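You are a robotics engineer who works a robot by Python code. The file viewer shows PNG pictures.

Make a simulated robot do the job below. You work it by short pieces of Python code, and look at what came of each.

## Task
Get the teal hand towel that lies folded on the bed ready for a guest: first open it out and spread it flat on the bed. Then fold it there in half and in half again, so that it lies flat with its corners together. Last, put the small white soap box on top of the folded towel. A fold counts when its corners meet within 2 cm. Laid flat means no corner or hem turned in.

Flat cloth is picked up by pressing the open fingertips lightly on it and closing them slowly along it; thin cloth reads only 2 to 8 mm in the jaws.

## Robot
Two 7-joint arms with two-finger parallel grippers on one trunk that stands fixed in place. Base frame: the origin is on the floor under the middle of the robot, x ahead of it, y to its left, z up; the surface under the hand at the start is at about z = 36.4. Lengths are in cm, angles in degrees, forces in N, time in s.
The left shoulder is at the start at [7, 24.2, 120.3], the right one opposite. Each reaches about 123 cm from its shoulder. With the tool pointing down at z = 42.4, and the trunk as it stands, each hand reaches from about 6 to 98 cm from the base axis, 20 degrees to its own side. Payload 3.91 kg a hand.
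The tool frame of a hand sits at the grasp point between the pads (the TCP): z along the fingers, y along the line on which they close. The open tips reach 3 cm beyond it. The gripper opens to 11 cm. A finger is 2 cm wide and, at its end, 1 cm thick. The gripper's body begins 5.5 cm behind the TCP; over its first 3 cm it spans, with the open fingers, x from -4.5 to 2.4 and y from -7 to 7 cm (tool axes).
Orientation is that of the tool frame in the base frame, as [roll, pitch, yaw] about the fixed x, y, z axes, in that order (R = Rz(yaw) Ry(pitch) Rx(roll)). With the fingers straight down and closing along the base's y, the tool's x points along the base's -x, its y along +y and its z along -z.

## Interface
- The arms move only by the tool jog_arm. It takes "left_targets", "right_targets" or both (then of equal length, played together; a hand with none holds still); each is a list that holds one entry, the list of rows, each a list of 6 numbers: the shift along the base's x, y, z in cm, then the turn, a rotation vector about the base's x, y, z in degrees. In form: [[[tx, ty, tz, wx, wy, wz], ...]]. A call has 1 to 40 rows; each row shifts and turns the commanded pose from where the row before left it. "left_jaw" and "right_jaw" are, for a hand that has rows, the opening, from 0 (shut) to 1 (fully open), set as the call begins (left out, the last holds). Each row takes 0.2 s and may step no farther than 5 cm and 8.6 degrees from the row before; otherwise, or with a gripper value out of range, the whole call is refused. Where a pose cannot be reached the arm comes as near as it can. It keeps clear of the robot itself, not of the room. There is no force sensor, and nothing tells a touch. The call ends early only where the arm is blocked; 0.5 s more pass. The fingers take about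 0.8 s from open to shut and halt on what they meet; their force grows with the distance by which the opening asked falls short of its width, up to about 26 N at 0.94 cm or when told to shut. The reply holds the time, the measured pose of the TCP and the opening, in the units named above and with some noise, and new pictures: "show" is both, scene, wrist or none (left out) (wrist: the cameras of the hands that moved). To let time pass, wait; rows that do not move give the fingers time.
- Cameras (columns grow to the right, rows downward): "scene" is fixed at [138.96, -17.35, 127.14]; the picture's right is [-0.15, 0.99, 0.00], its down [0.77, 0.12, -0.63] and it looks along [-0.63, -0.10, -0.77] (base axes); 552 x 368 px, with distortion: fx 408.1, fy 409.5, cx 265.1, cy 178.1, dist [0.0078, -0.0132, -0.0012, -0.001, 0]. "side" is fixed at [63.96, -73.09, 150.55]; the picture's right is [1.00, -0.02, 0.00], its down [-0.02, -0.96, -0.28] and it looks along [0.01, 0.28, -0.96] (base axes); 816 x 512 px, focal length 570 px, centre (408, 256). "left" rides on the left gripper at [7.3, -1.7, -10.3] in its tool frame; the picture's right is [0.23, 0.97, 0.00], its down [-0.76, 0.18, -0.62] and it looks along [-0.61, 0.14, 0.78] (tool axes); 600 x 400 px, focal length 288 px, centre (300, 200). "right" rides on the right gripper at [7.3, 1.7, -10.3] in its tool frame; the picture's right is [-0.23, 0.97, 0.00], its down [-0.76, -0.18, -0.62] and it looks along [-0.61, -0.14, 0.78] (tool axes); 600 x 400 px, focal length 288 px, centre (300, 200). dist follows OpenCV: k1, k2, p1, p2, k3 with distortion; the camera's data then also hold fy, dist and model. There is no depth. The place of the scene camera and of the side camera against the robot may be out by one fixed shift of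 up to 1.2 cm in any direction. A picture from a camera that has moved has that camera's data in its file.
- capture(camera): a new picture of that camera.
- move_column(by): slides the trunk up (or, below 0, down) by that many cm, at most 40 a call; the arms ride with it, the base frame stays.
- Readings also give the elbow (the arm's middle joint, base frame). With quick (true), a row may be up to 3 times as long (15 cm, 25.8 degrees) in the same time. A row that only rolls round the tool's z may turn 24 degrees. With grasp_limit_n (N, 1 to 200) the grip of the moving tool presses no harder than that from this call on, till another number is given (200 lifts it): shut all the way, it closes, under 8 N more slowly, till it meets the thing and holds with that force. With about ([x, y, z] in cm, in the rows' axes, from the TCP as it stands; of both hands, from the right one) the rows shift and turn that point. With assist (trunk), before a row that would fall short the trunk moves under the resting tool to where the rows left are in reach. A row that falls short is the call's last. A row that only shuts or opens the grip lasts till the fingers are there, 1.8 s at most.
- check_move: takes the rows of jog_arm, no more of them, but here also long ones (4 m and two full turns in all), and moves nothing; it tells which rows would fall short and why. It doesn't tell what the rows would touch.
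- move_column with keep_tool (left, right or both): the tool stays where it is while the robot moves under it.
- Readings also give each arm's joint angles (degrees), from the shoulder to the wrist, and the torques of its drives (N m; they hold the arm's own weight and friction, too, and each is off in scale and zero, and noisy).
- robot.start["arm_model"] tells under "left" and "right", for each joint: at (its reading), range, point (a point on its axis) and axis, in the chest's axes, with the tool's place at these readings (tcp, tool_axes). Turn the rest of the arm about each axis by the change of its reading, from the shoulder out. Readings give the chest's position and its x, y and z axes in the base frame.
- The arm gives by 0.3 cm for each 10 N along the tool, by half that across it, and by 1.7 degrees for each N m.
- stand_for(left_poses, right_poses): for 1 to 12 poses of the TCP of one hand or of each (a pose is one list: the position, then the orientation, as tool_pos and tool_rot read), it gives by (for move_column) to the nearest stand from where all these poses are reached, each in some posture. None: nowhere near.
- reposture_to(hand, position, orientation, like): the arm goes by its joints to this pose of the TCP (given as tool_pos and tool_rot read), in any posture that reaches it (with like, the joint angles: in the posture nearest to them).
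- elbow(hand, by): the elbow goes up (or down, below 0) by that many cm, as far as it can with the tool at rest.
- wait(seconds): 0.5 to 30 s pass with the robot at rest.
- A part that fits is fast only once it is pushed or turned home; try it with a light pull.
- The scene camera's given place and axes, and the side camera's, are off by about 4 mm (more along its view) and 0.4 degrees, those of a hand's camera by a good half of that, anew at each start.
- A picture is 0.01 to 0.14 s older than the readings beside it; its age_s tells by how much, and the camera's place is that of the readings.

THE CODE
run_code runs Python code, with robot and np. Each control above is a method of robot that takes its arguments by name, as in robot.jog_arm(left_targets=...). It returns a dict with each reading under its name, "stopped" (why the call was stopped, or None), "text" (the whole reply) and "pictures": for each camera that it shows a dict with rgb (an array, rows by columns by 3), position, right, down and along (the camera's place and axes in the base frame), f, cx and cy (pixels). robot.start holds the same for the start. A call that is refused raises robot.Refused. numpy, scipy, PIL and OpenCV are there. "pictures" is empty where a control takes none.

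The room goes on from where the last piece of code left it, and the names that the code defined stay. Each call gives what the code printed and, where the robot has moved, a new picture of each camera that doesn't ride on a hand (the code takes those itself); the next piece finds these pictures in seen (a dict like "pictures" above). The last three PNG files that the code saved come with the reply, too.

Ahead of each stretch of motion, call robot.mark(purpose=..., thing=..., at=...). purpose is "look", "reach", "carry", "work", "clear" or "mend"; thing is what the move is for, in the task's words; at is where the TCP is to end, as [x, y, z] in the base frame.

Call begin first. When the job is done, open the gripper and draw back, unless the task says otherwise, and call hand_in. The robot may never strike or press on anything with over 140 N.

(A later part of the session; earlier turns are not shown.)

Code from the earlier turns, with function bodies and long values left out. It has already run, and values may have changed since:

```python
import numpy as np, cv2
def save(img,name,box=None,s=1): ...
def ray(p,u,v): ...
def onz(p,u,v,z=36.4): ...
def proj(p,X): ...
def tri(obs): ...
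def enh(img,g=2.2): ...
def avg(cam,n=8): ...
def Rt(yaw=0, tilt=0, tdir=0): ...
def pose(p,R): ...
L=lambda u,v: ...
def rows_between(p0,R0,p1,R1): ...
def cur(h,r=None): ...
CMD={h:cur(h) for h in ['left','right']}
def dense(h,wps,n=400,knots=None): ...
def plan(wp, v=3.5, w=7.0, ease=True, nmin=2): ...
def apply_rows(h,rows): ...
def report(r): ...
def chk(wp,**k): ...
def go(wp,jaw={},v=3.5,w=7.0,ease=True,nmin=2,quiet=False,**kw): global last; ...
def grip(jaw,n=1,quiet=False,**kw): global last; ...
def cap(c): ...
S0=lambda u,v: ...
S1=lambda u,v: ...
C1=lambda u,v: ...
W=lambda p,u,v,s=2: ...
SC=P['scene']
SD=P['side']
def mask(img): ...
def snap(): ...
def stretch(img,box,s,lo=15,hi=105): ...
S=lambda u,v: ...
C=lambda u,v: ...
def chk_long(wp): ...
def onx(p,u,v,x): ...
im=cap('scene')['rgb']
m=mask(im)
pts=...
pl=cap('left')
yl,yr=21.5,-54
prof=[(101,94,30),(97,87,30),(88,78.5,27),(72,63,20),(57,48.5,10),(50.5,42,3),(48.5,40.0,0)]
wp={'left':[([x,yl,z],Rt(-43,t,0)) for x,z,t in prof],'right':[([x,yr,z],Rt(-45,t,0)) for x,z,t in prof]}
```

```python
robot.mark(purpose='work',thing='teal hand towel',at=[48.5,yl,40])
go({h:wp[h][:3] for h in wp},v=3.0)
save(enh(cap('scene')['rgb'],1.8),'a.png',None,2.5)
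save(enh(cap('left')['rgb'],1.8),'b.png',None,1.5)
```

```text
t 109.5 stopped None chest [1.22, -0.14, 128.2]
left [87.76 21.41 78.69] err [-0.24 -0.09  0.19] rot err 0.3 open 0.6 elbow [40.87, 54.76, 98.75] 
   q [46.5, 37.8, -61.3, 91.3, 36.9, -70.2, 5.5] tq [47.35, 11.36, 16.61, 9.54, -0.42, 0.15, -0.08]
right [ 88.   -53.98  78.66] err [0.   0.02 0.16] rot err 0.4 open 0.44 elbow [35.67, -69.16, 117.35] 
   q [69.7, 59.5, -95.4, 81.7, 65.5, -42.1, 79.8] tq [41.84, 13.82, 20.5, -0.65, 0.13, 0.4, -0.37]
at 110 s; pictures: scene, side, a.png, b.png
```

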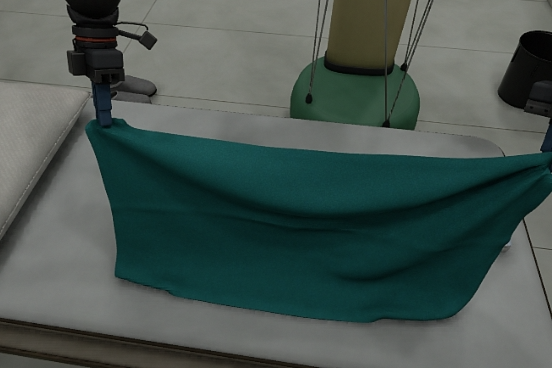

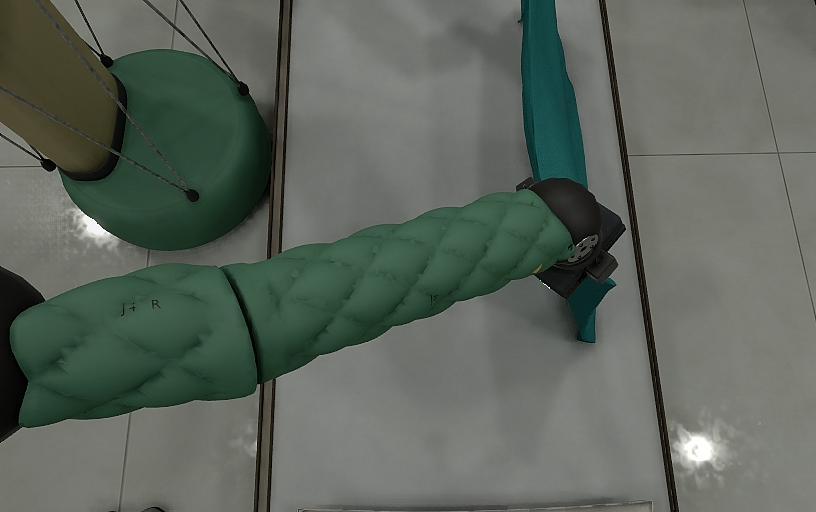

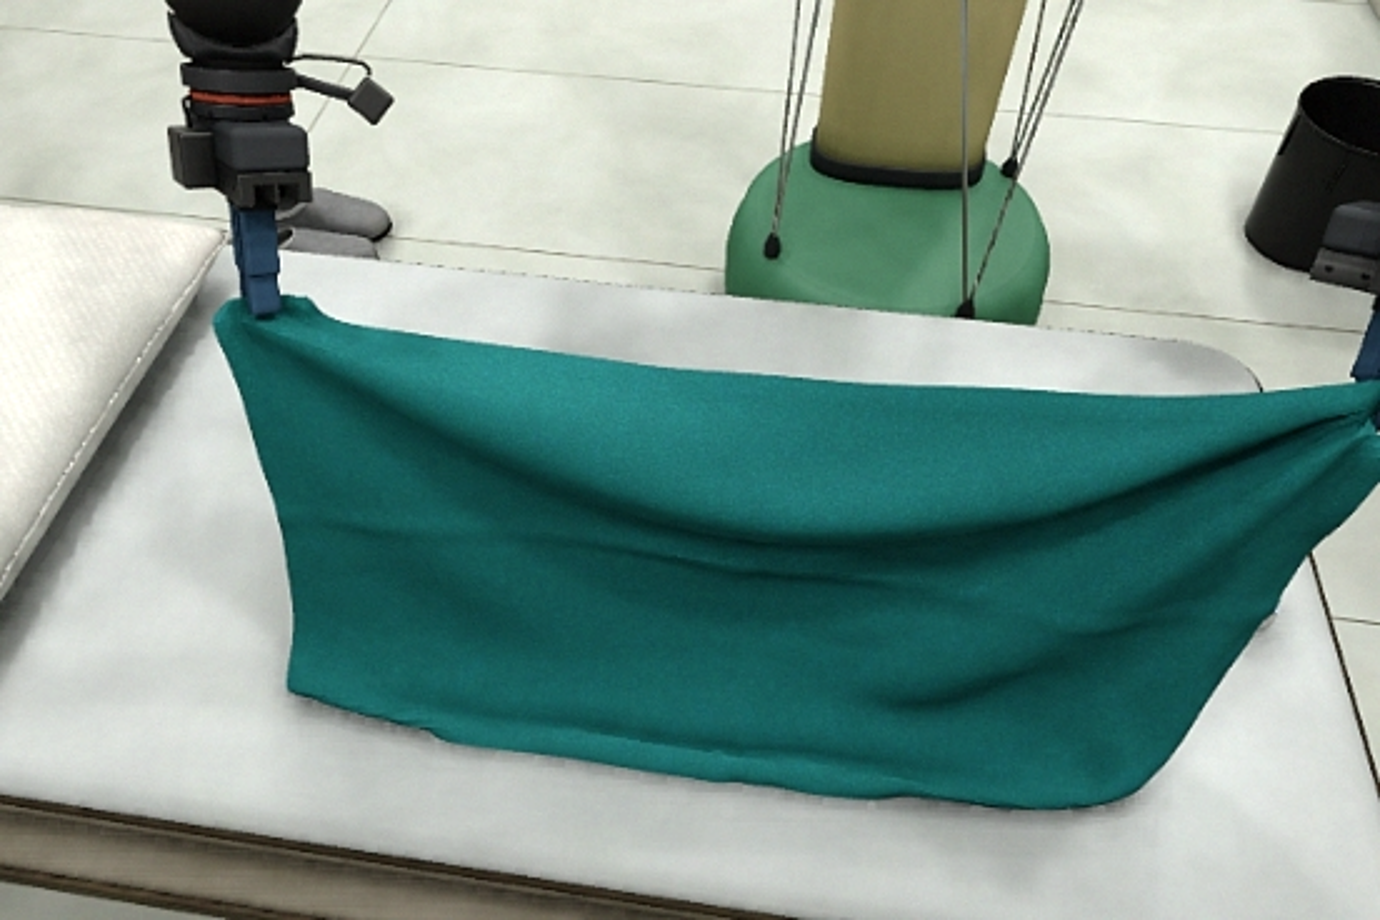

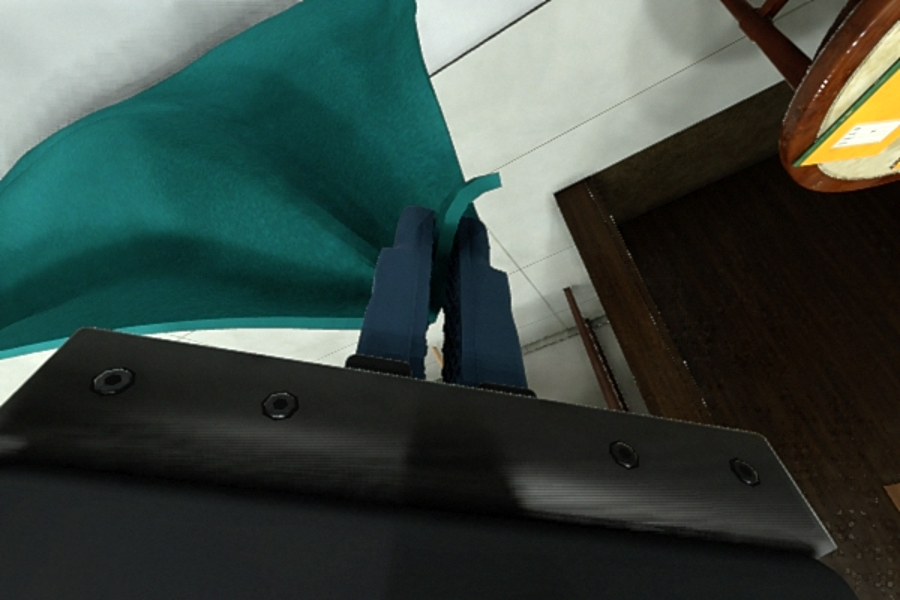

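```python
sc=avg('scene',4);sd=avg('side',4)
save(enh(sc,2.2),'a.png',(340,200,552,345),6)
save(enh(sd,2.2),'b.png',(480,0,620,120),8)
for uv in [(116,276),(180,297),(300,315),(370,322),(420,322),(455,316)]: print(uv,onz(SC,*uv,36.8))
print(onz(SD,520,20,36.8),onz(SD,520,20,42),proj(SC,onz(SD,520,20,36.8)),proj(SC,onz(SD,520,20,42)))
```

```text
(116, 276) [101.17 -59.15  36.8 ]
(180, 297) [103.92 -42.58  36.8 ]
(300, 315) [103.94 -14.77  36.8 ]
(370, 322) [103.16   0.76  36.8 ]
(420, 322) [101.49  11.75  36.8 ]
(455, 316) [98.94 19.63 36.8 ]
[92.22 17.99 36.8 ] [90.93 13.83 42.  ] [443.87 287.  ] [432.13 269.36]
at 112 s; pictures: a.png, b.png
```

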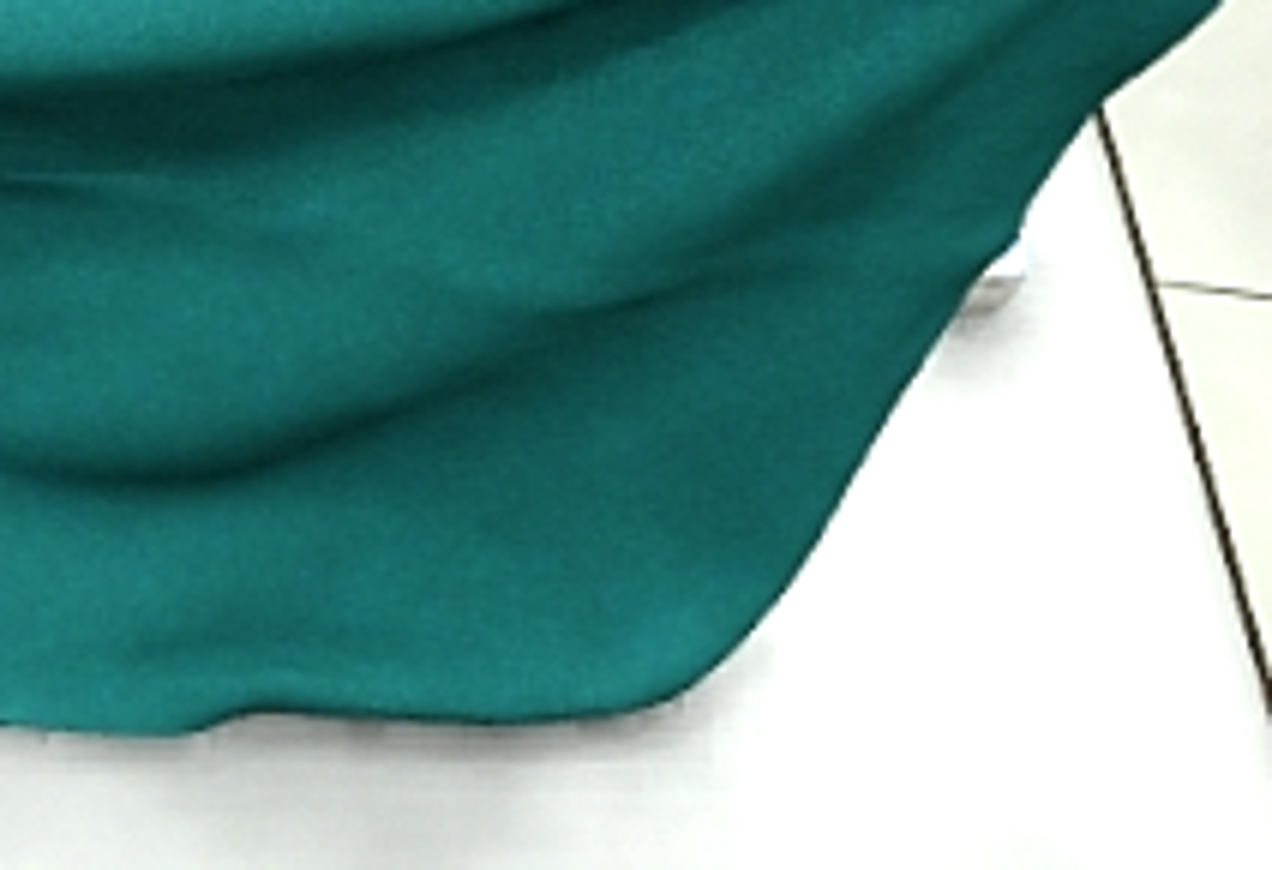

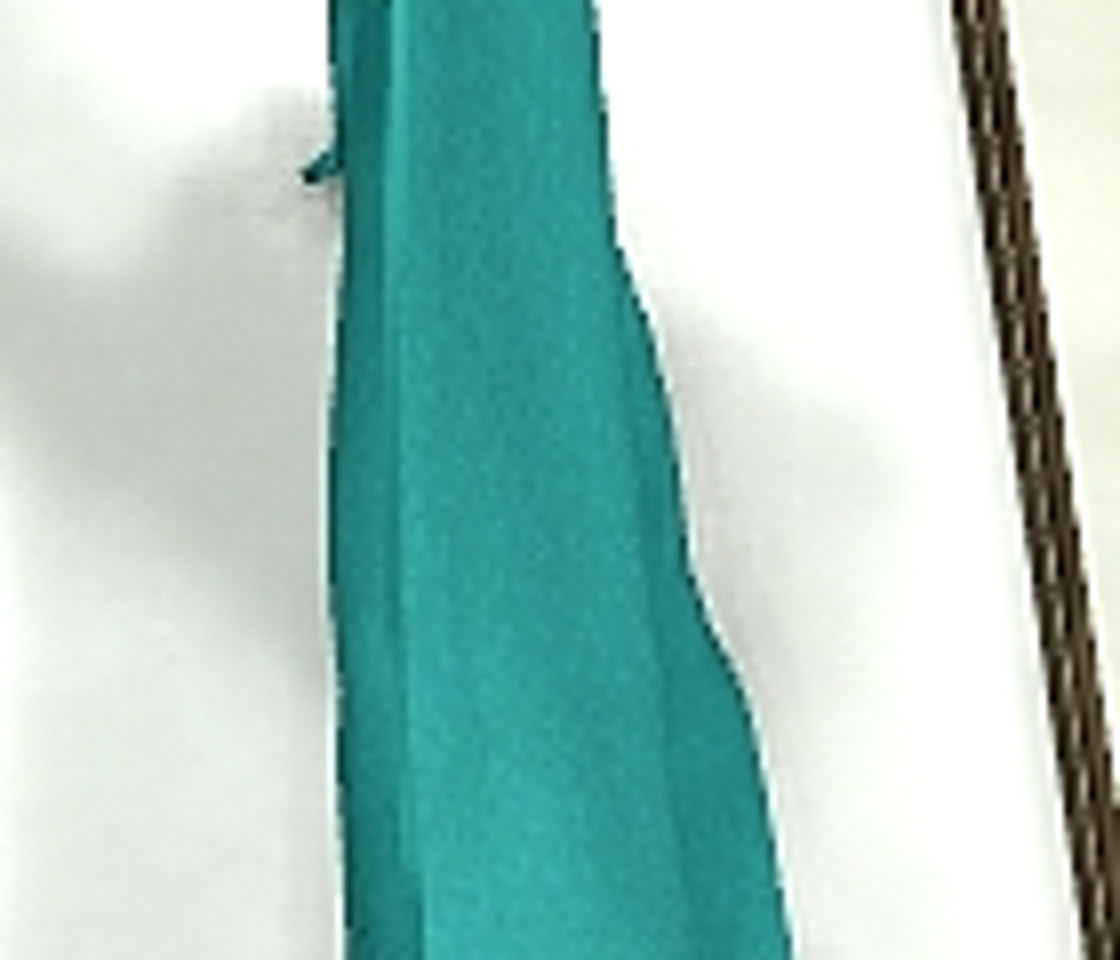

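```python
go({'left':[([77,yl,79.5],Rt(-43,22,0))],'right':[([79,yr,76],Rt(-45,22,0))]},v=2.5)
sc=avg('scene',2);sd=avg('side',2)
save(enh(sc,2.2),'a.png',(340,180,552,345),6)
save(enh(sd,2.2),'b.png',(450,0,620,120),7)
```

```text
t 114.1 stopped None chest [1.03, -0.25, 128.6]
left [76.82 21.8  79.54] err [-0.18  0.3   0.04] rot err 0.2 open 0.6 elbow [36.01, 59.87, 99.46] 
   q [42.2, 44.2, -61.7, 105.2, 38.6, -76.7, 11.5] tq [41.58, 13.81, 17.1, 10.59, -0.35, 0.15, -0.13]
right [ 79.07 -53.99  76.24] err [0.07 0.01 0.24] rot err 0.3 open 0.44 elbow [30.7, -72.03, 117.86] 
   q [66.6, 65.4, -96.2, 90.9, 63.1, -43.8, 83.5] tq [36.82, 17.66, 20.34, 0.6, -0.01, 0.31, -0.23]
at 114 s; pictures: scene, side, a.png, b.png
```

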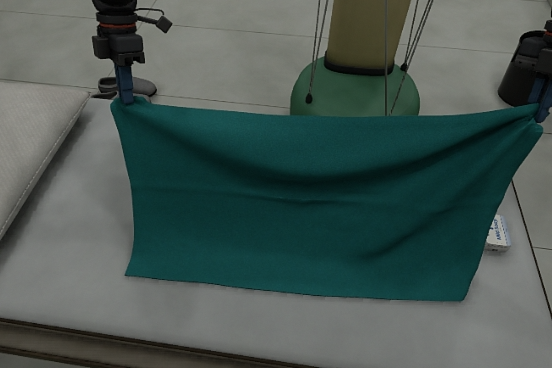

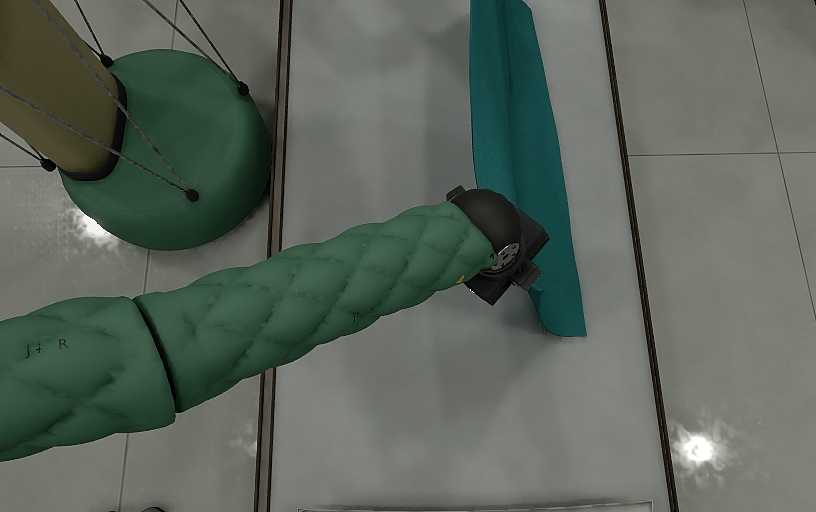

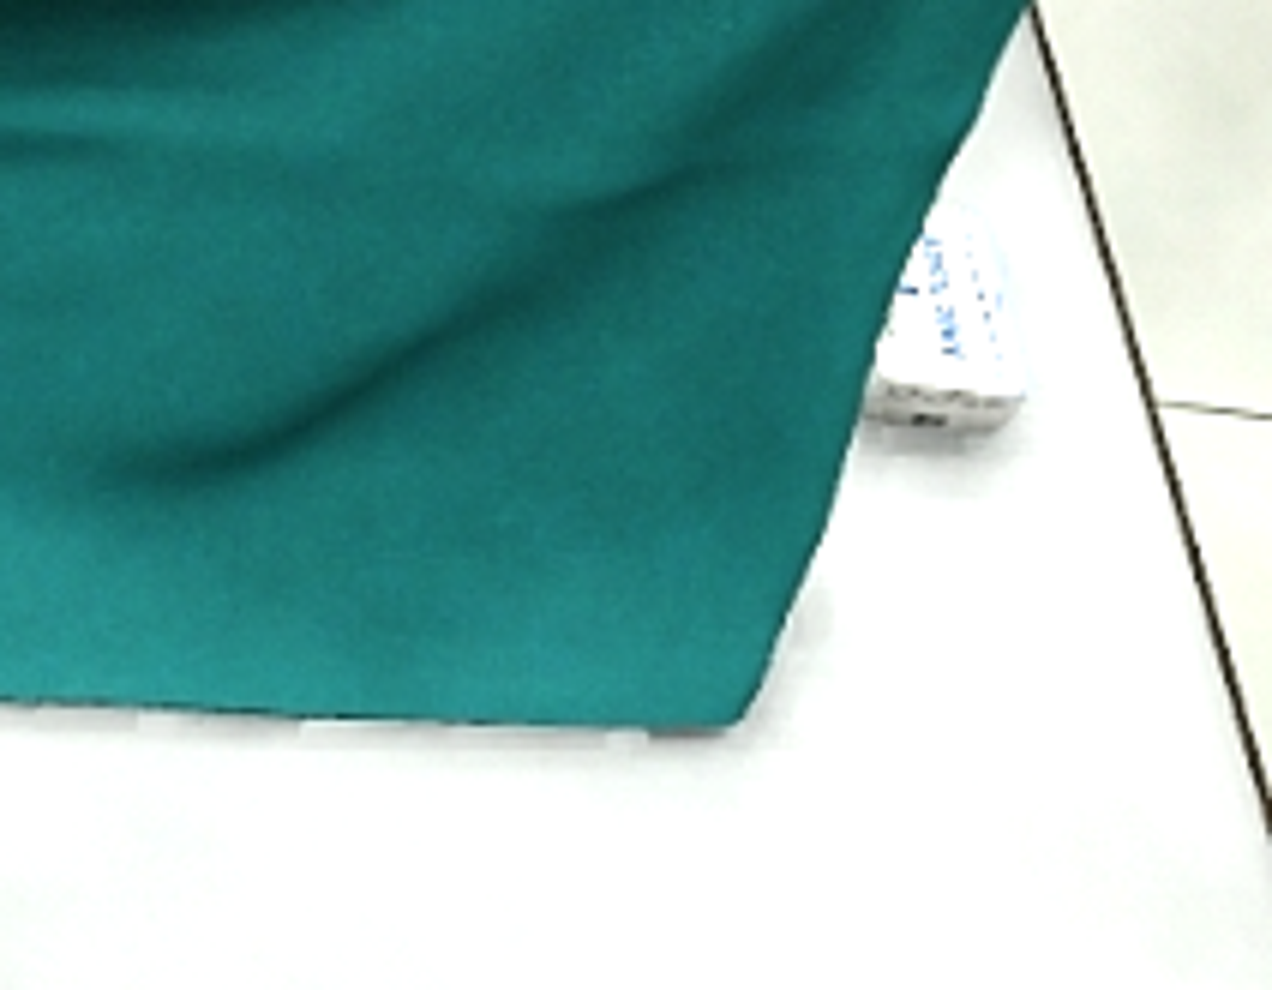

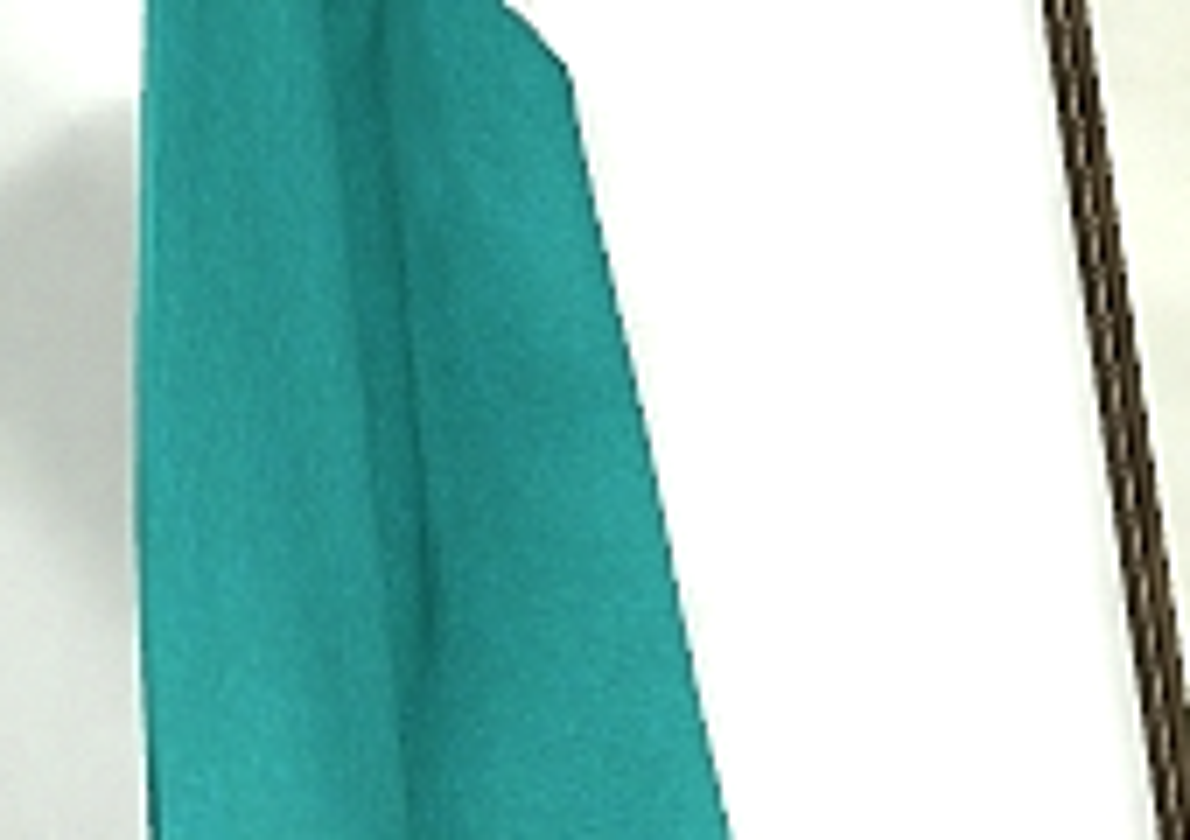

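```python
print(tri([(SC,463,300),(SD,531,9)]),tri([(SC,125,274),(SD,586,335)]))
prof=[(69,64,18),(57,49.5,9),(50.5,42.5,3),(48.5,40.1,0)]
wp={'left':[([x,yl,z],Rt(-43,t,0)) for x,z,t in prof],'right':[([x,yr,z],Rt(-45,t,0)) for x,z,t in prof]}
if chk(wp,v=3.0):
    go(wp,v=3.0)
    save(enh(cap('left')['rgb'],1.8),'a.png',None,2)
    save(enh(cap('right')['rgb'],1.8),'b.png',None,2)
    save(enh(cap('scene')['rgb'],1.8),'c.png',None,2.5)
```

```text
(array([95.01, 21.63, 36.67]), [0.4, 0.4]) (array([100.1 , -57.04,  36.62]), [0.3, 0.3])
19 rows: every row is in reach
t 120.6 stopped None chest [0.82, -0.21, 128.1]
left [48.34 21.56 40.25] err [-0.16  0.06  0.15] rot err 0.3 open 0.63 elbow [22.95, 55.35, 86.9] 
   q [19.7, 38.7, -73.2, 87.9, 34.1, -60.2, 13.5] tq [24.04, 15.61, 9.28, 11.34, -0.06, -0.12, -0.16]
right [ 48.47 -53.89  40.59] err [-0.03  0.11  0.49] rot err 0.4 open 0.44 elbow [28.43, -67.3, 103.8] 
   q [43.4, 56.7, -109.2, 78.7, 61.3, -30.6, 88.9] tq [21.47, 25.75, 8.87, 2.16, 0.57, -0.04, -0.25]
at 121 s; pictures: scene, side, a.png, b.png, c.png
```

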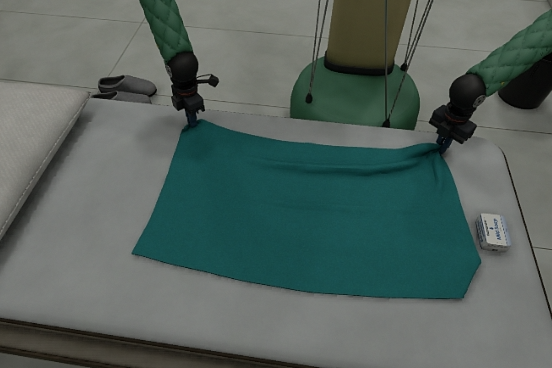

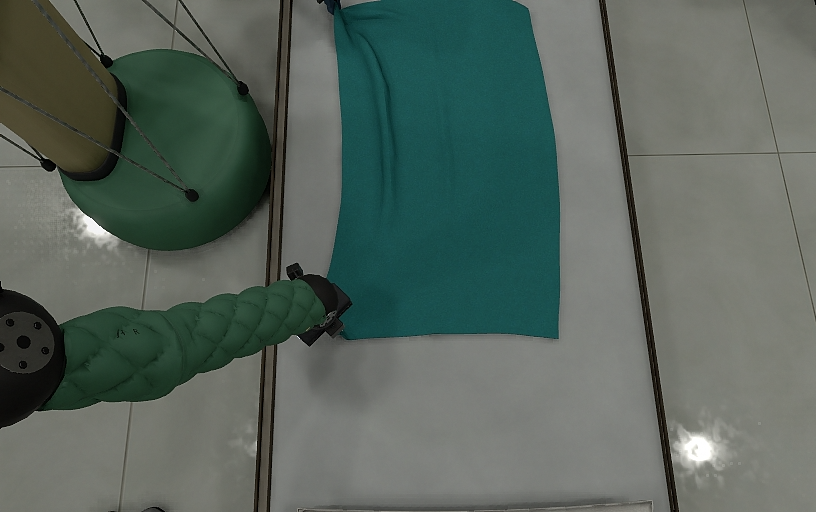

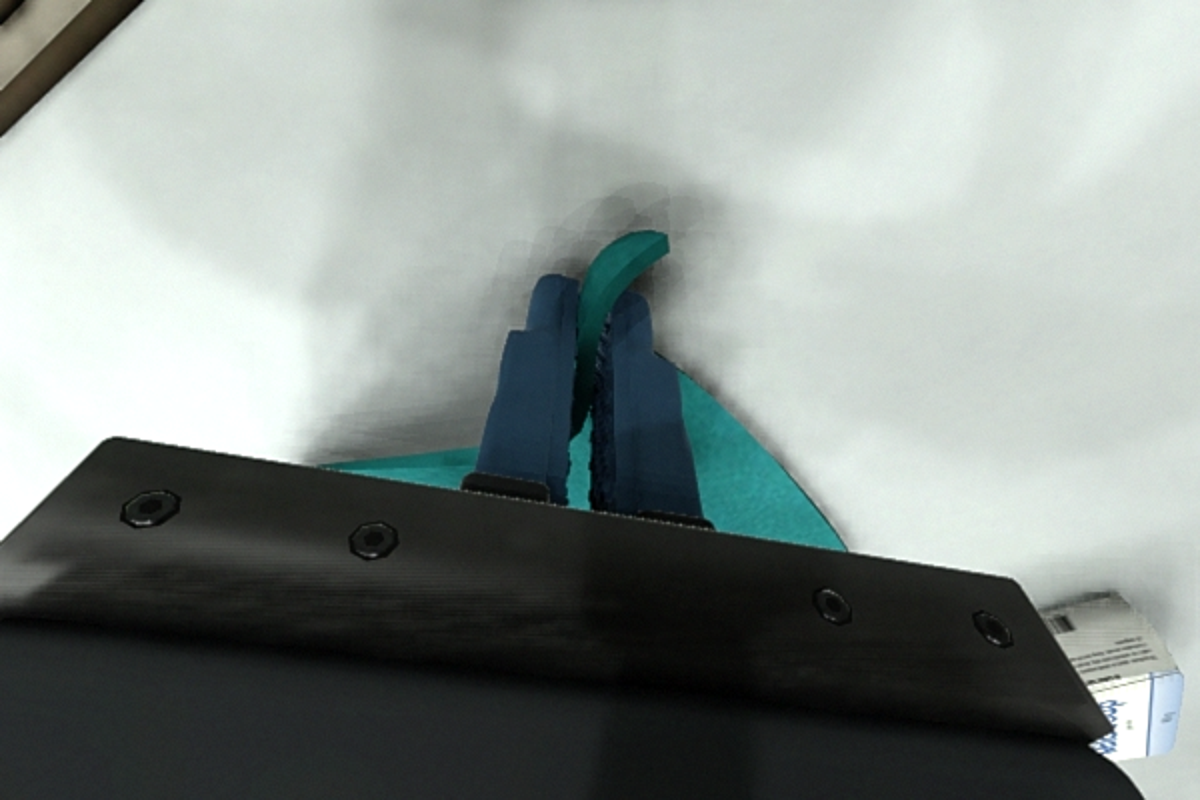

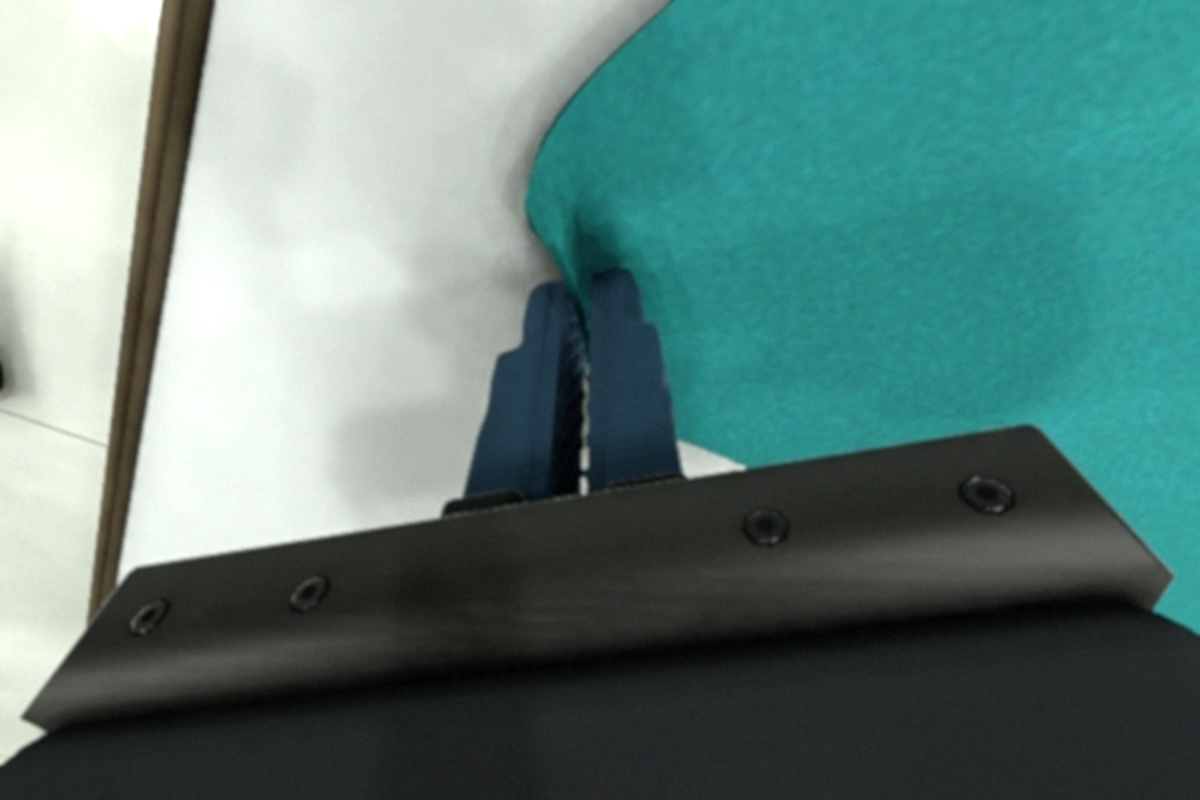

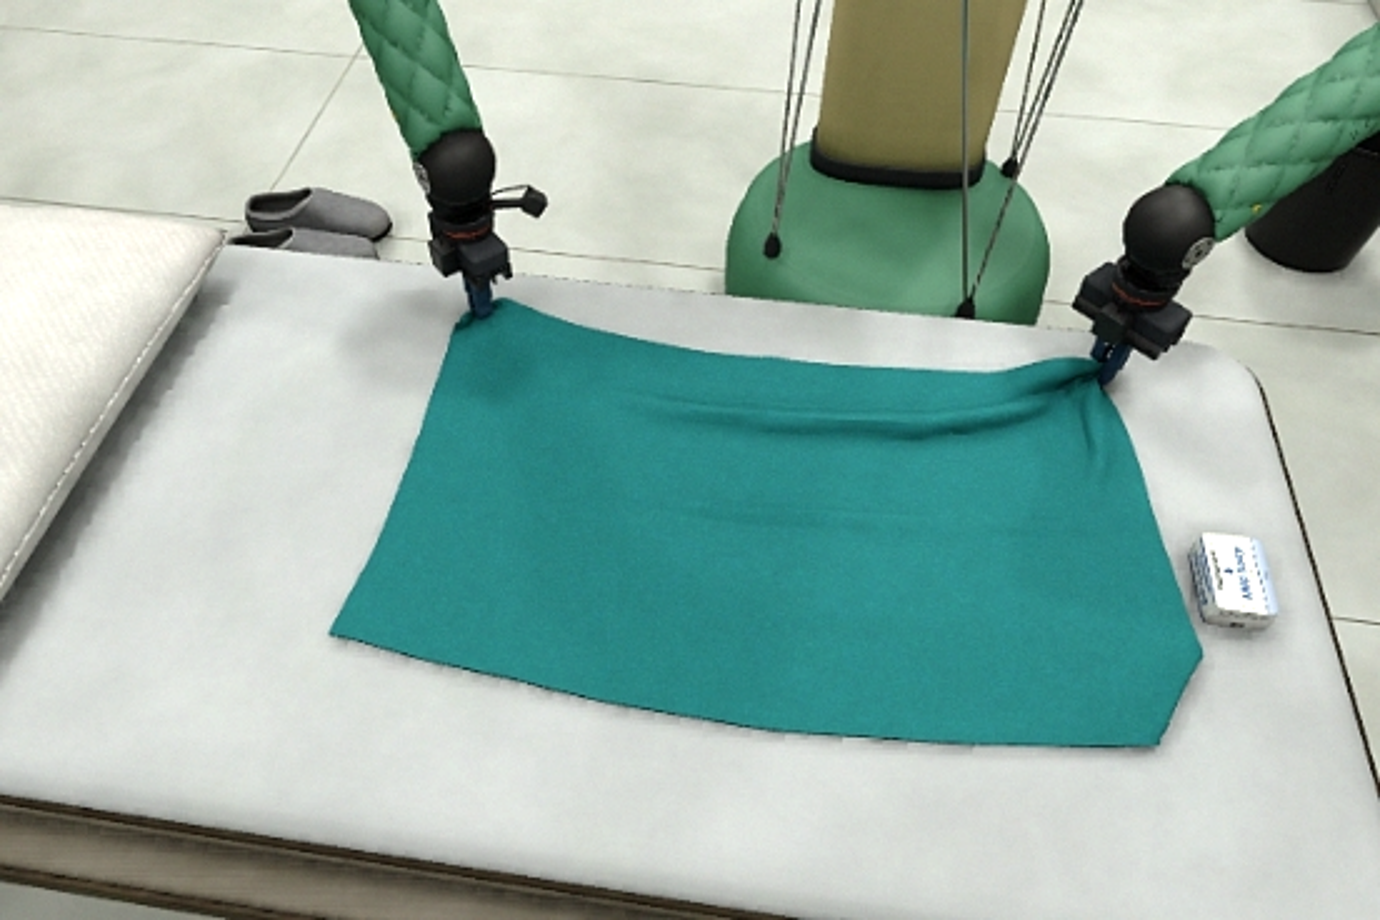

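```python
robot.mark(purpose='clear',thing='teal hand towel',at=[48.5,yl,48])
grip({'left':0.45,'right':0.4},quiet=True)
go({'left':[([48.5,yl,48],)],'right':[([48.5,yr,48],)]},v=2.5)
save(enh(cap('left')['rgb'],1.8),'a.png',None,2)
save(enh(cap('right')['rgb'],1.8),'b.png',None,2)
save(enh(avg('scene',4),1.8),'c.png',(100,80,552,330),3.3)
```

```text
t 123.8 stopped None chest [0.73, -0.28, 128.14]
left [48.49 21.59 48.08] err [-0.01  0.09  0.08] rot err 0.3 open 4.9 elbow [23.12, 58.92, 89.77] 
   q [21.3, 43.6, -72.6, 98.7, 35.6, -66.1, 16.3] tq [25.51, 19.19, 9.55, 12.46, 0.0, -0.09, -0.15]
right [ 48.67 -53.98  48.16] err [0.17 0.02 0.16] rot err 0.1 open 4.36 elbow [26.42, -71.08, 109.02] 
   q [47.6, 63.6, -108.5, 89.5, 59.8, -35.9, 90.1] tq [24.42, 27.24, 12.29, 1.85, 0.42, -0.07, -0.27]
at 124 s; pictures: scene, side, a.png, b.png, c.png
```

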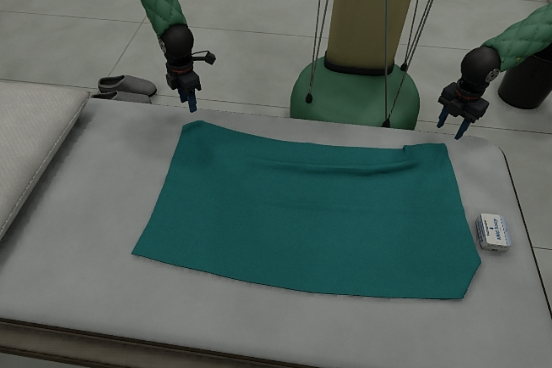

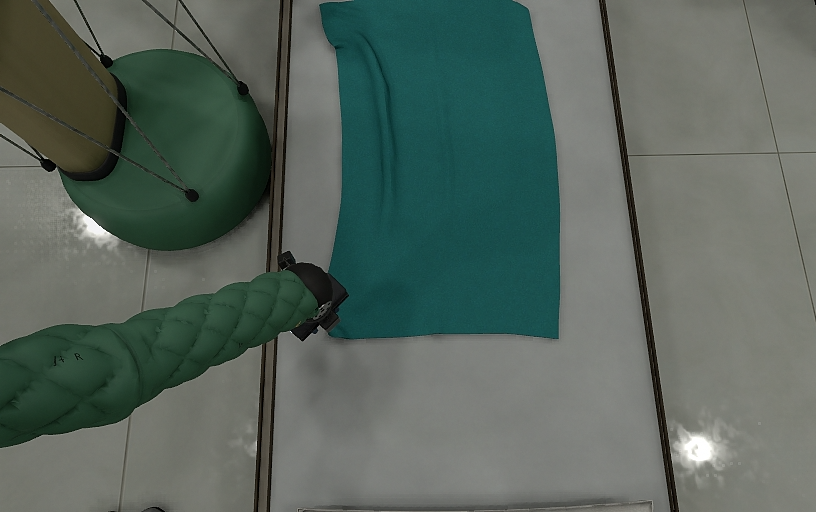

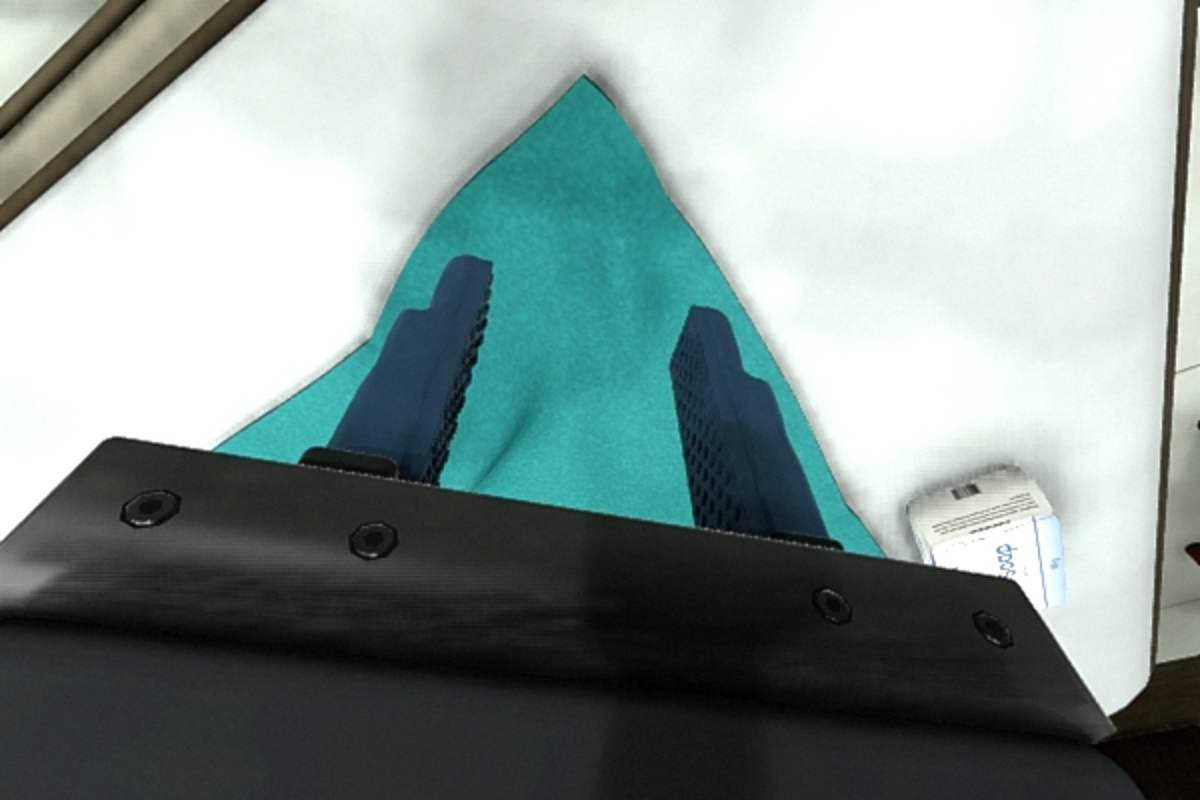

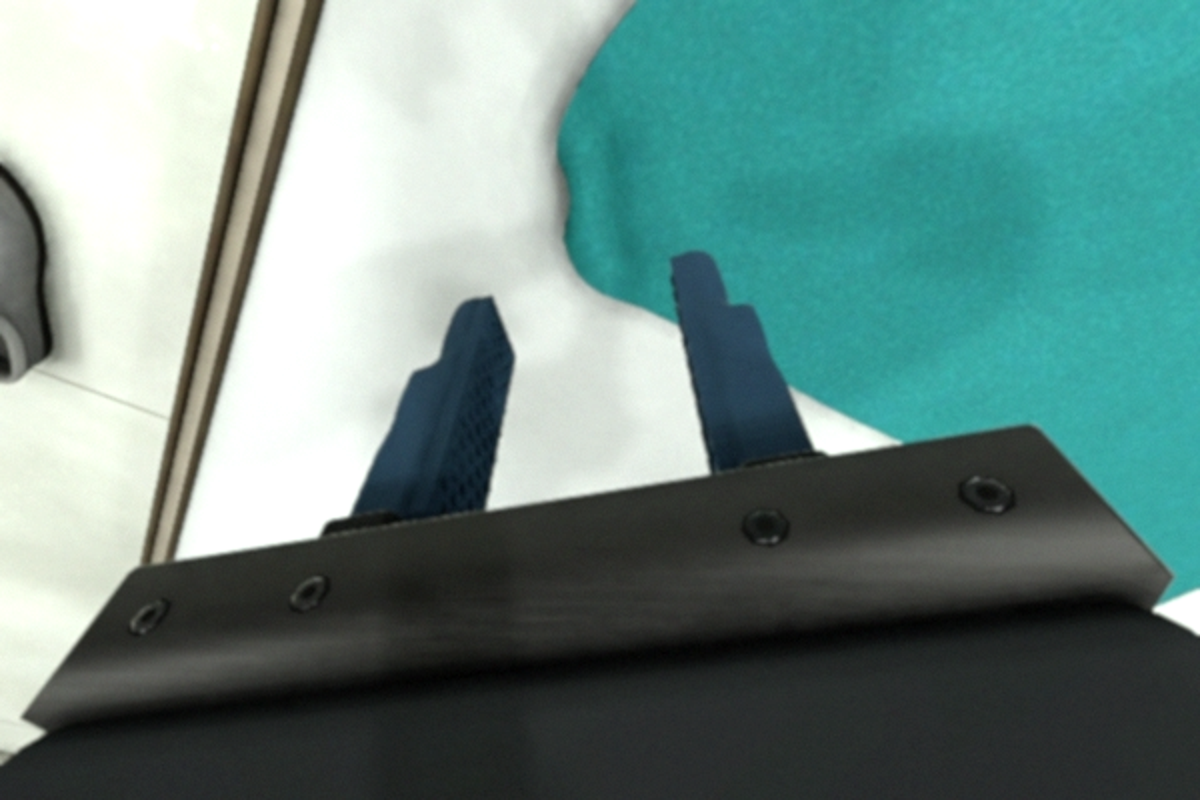

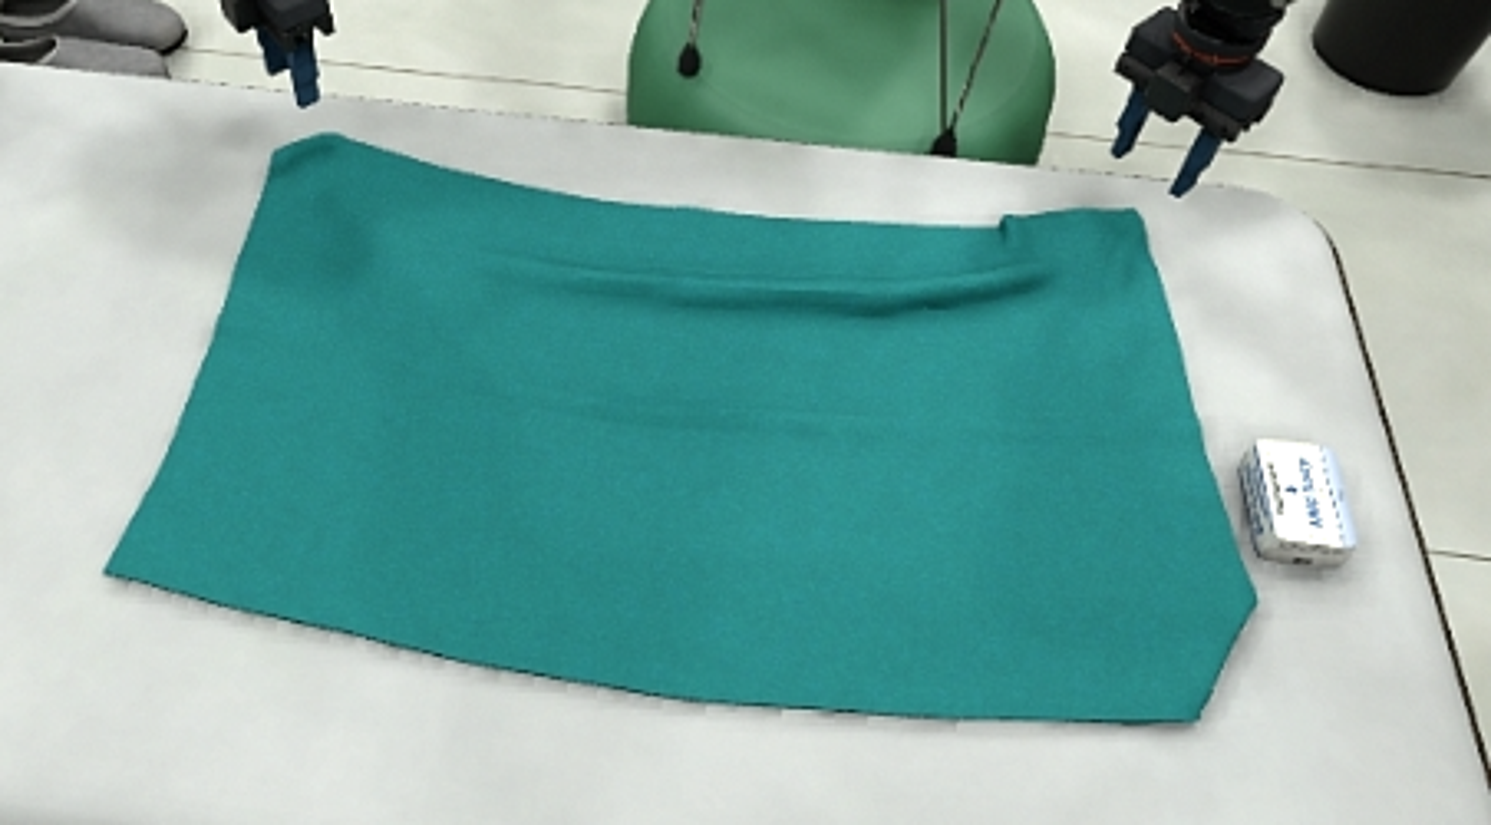

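```python
def projN(p,X):
    X=X-np.array(p['position']);zc=X@p['along']
    x=X@p['right']/zc; y=X@p['down']/zc
    if 'dist' in p:
        k1,k2,p1,p2,k3=p['dist']; r2=x*x+y*y
        x,y=(x*(1+k1*r2+k2*r2*r2)+2*p1*x*y+p2*(r2+2*x*x), y*(1+k1*r2+k2*r2*r2)+p1*(r2+2*y*y)+2*p2*x*y)
    u=p['cx']+p['f']*x-0;v=p['cy']+p.get('fy',p['f'])*y
    u[zc<0]=-1e3
    return u,v
def ortho(p,img,xr,yr_,z=36.8,s=12,g=1.8,step=10):
    # picture: up = +x, left = +y
    xs=np.arange(xr[1],xr[0],-1/s);ys=np.arange(yr_[1],yr_[0],-1/s)
    Y,X=np.meshgrid(ys,xs);u,v=projN(p,np.stack([X,Y,np.full_like(X,z)],-1))
    o=cv2.remap(enh(img,g),u.astype(np.float32),v.astype(np.float32),cv2.INTER_CUBIC)
    ov=o.copy()
    for x in range(int(np.ceil(xr[0]/step)*step),int(xr[1])+1,step):
        r=int(round((xr[1]-x)*s));cv2.line(ov,(0,r),(o.shape[1],r),(255,60,60),1)
    for y in range(int(np.ceil(yr_[0]/step)*step),int(yr_[1])+1,step):
        c=int(round((yr_[1]-y)*s));cv2.line(ov,(c,0),(c,o.shape[0]),(255,60,60),1)
    o=cv2.addWeighted(o,.65,ov,.35,0)
    for x in range(int(np.ceil(xr[0]/step)*step),int(xr[1])+1,step):
        cv2.putText(o,str(x),(2,int((xr[1]-x)*s)-2),0,.45,(200,0,0),1)
    for y in range(int(np.ceil(yr_[0]/step)*step),int(yr_[1])+1,step):
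        cv2.putText(o,str(y),(int((yr_[1]-y)*s)+2,12),0,.45,(200,0,0),1)
    return o
sc=avg('scene',6);sd=avg('side',6)
save(ortho(SC,sc,(36,106),(-66,40)),'a.png')
save(ortho(SD,sd,(36,106),(-66,40)),'b.png')
pr=cap('right');pr['rgb']=avg('right',5)
save(np.hstack([enh(pr['rgb'],2)[0:200,240:400]]),'c.png',None,5)
for uv in [(560,140),(568,200),(570,255),(605,293),(680,320),(630,10)]: print(uv,onz(*W(pr,*uv),37.2))
```

```text
(560, 140) [ 46.39 -53.    37.2 ]
(568, 200) [ 47.66 -54.66  37.2 ]
(570, 255) [ 48.8  -56.49  37.2 ]
(605, 293) [ 50.84 -57.17  37.2 ]
(680, 320) [ 54.21 -56.57  37.2 ]
(630, 10) [ 46.39 -48.61  37.2 ]
at 124 s; pictures: a.png, b.png, c.png
```

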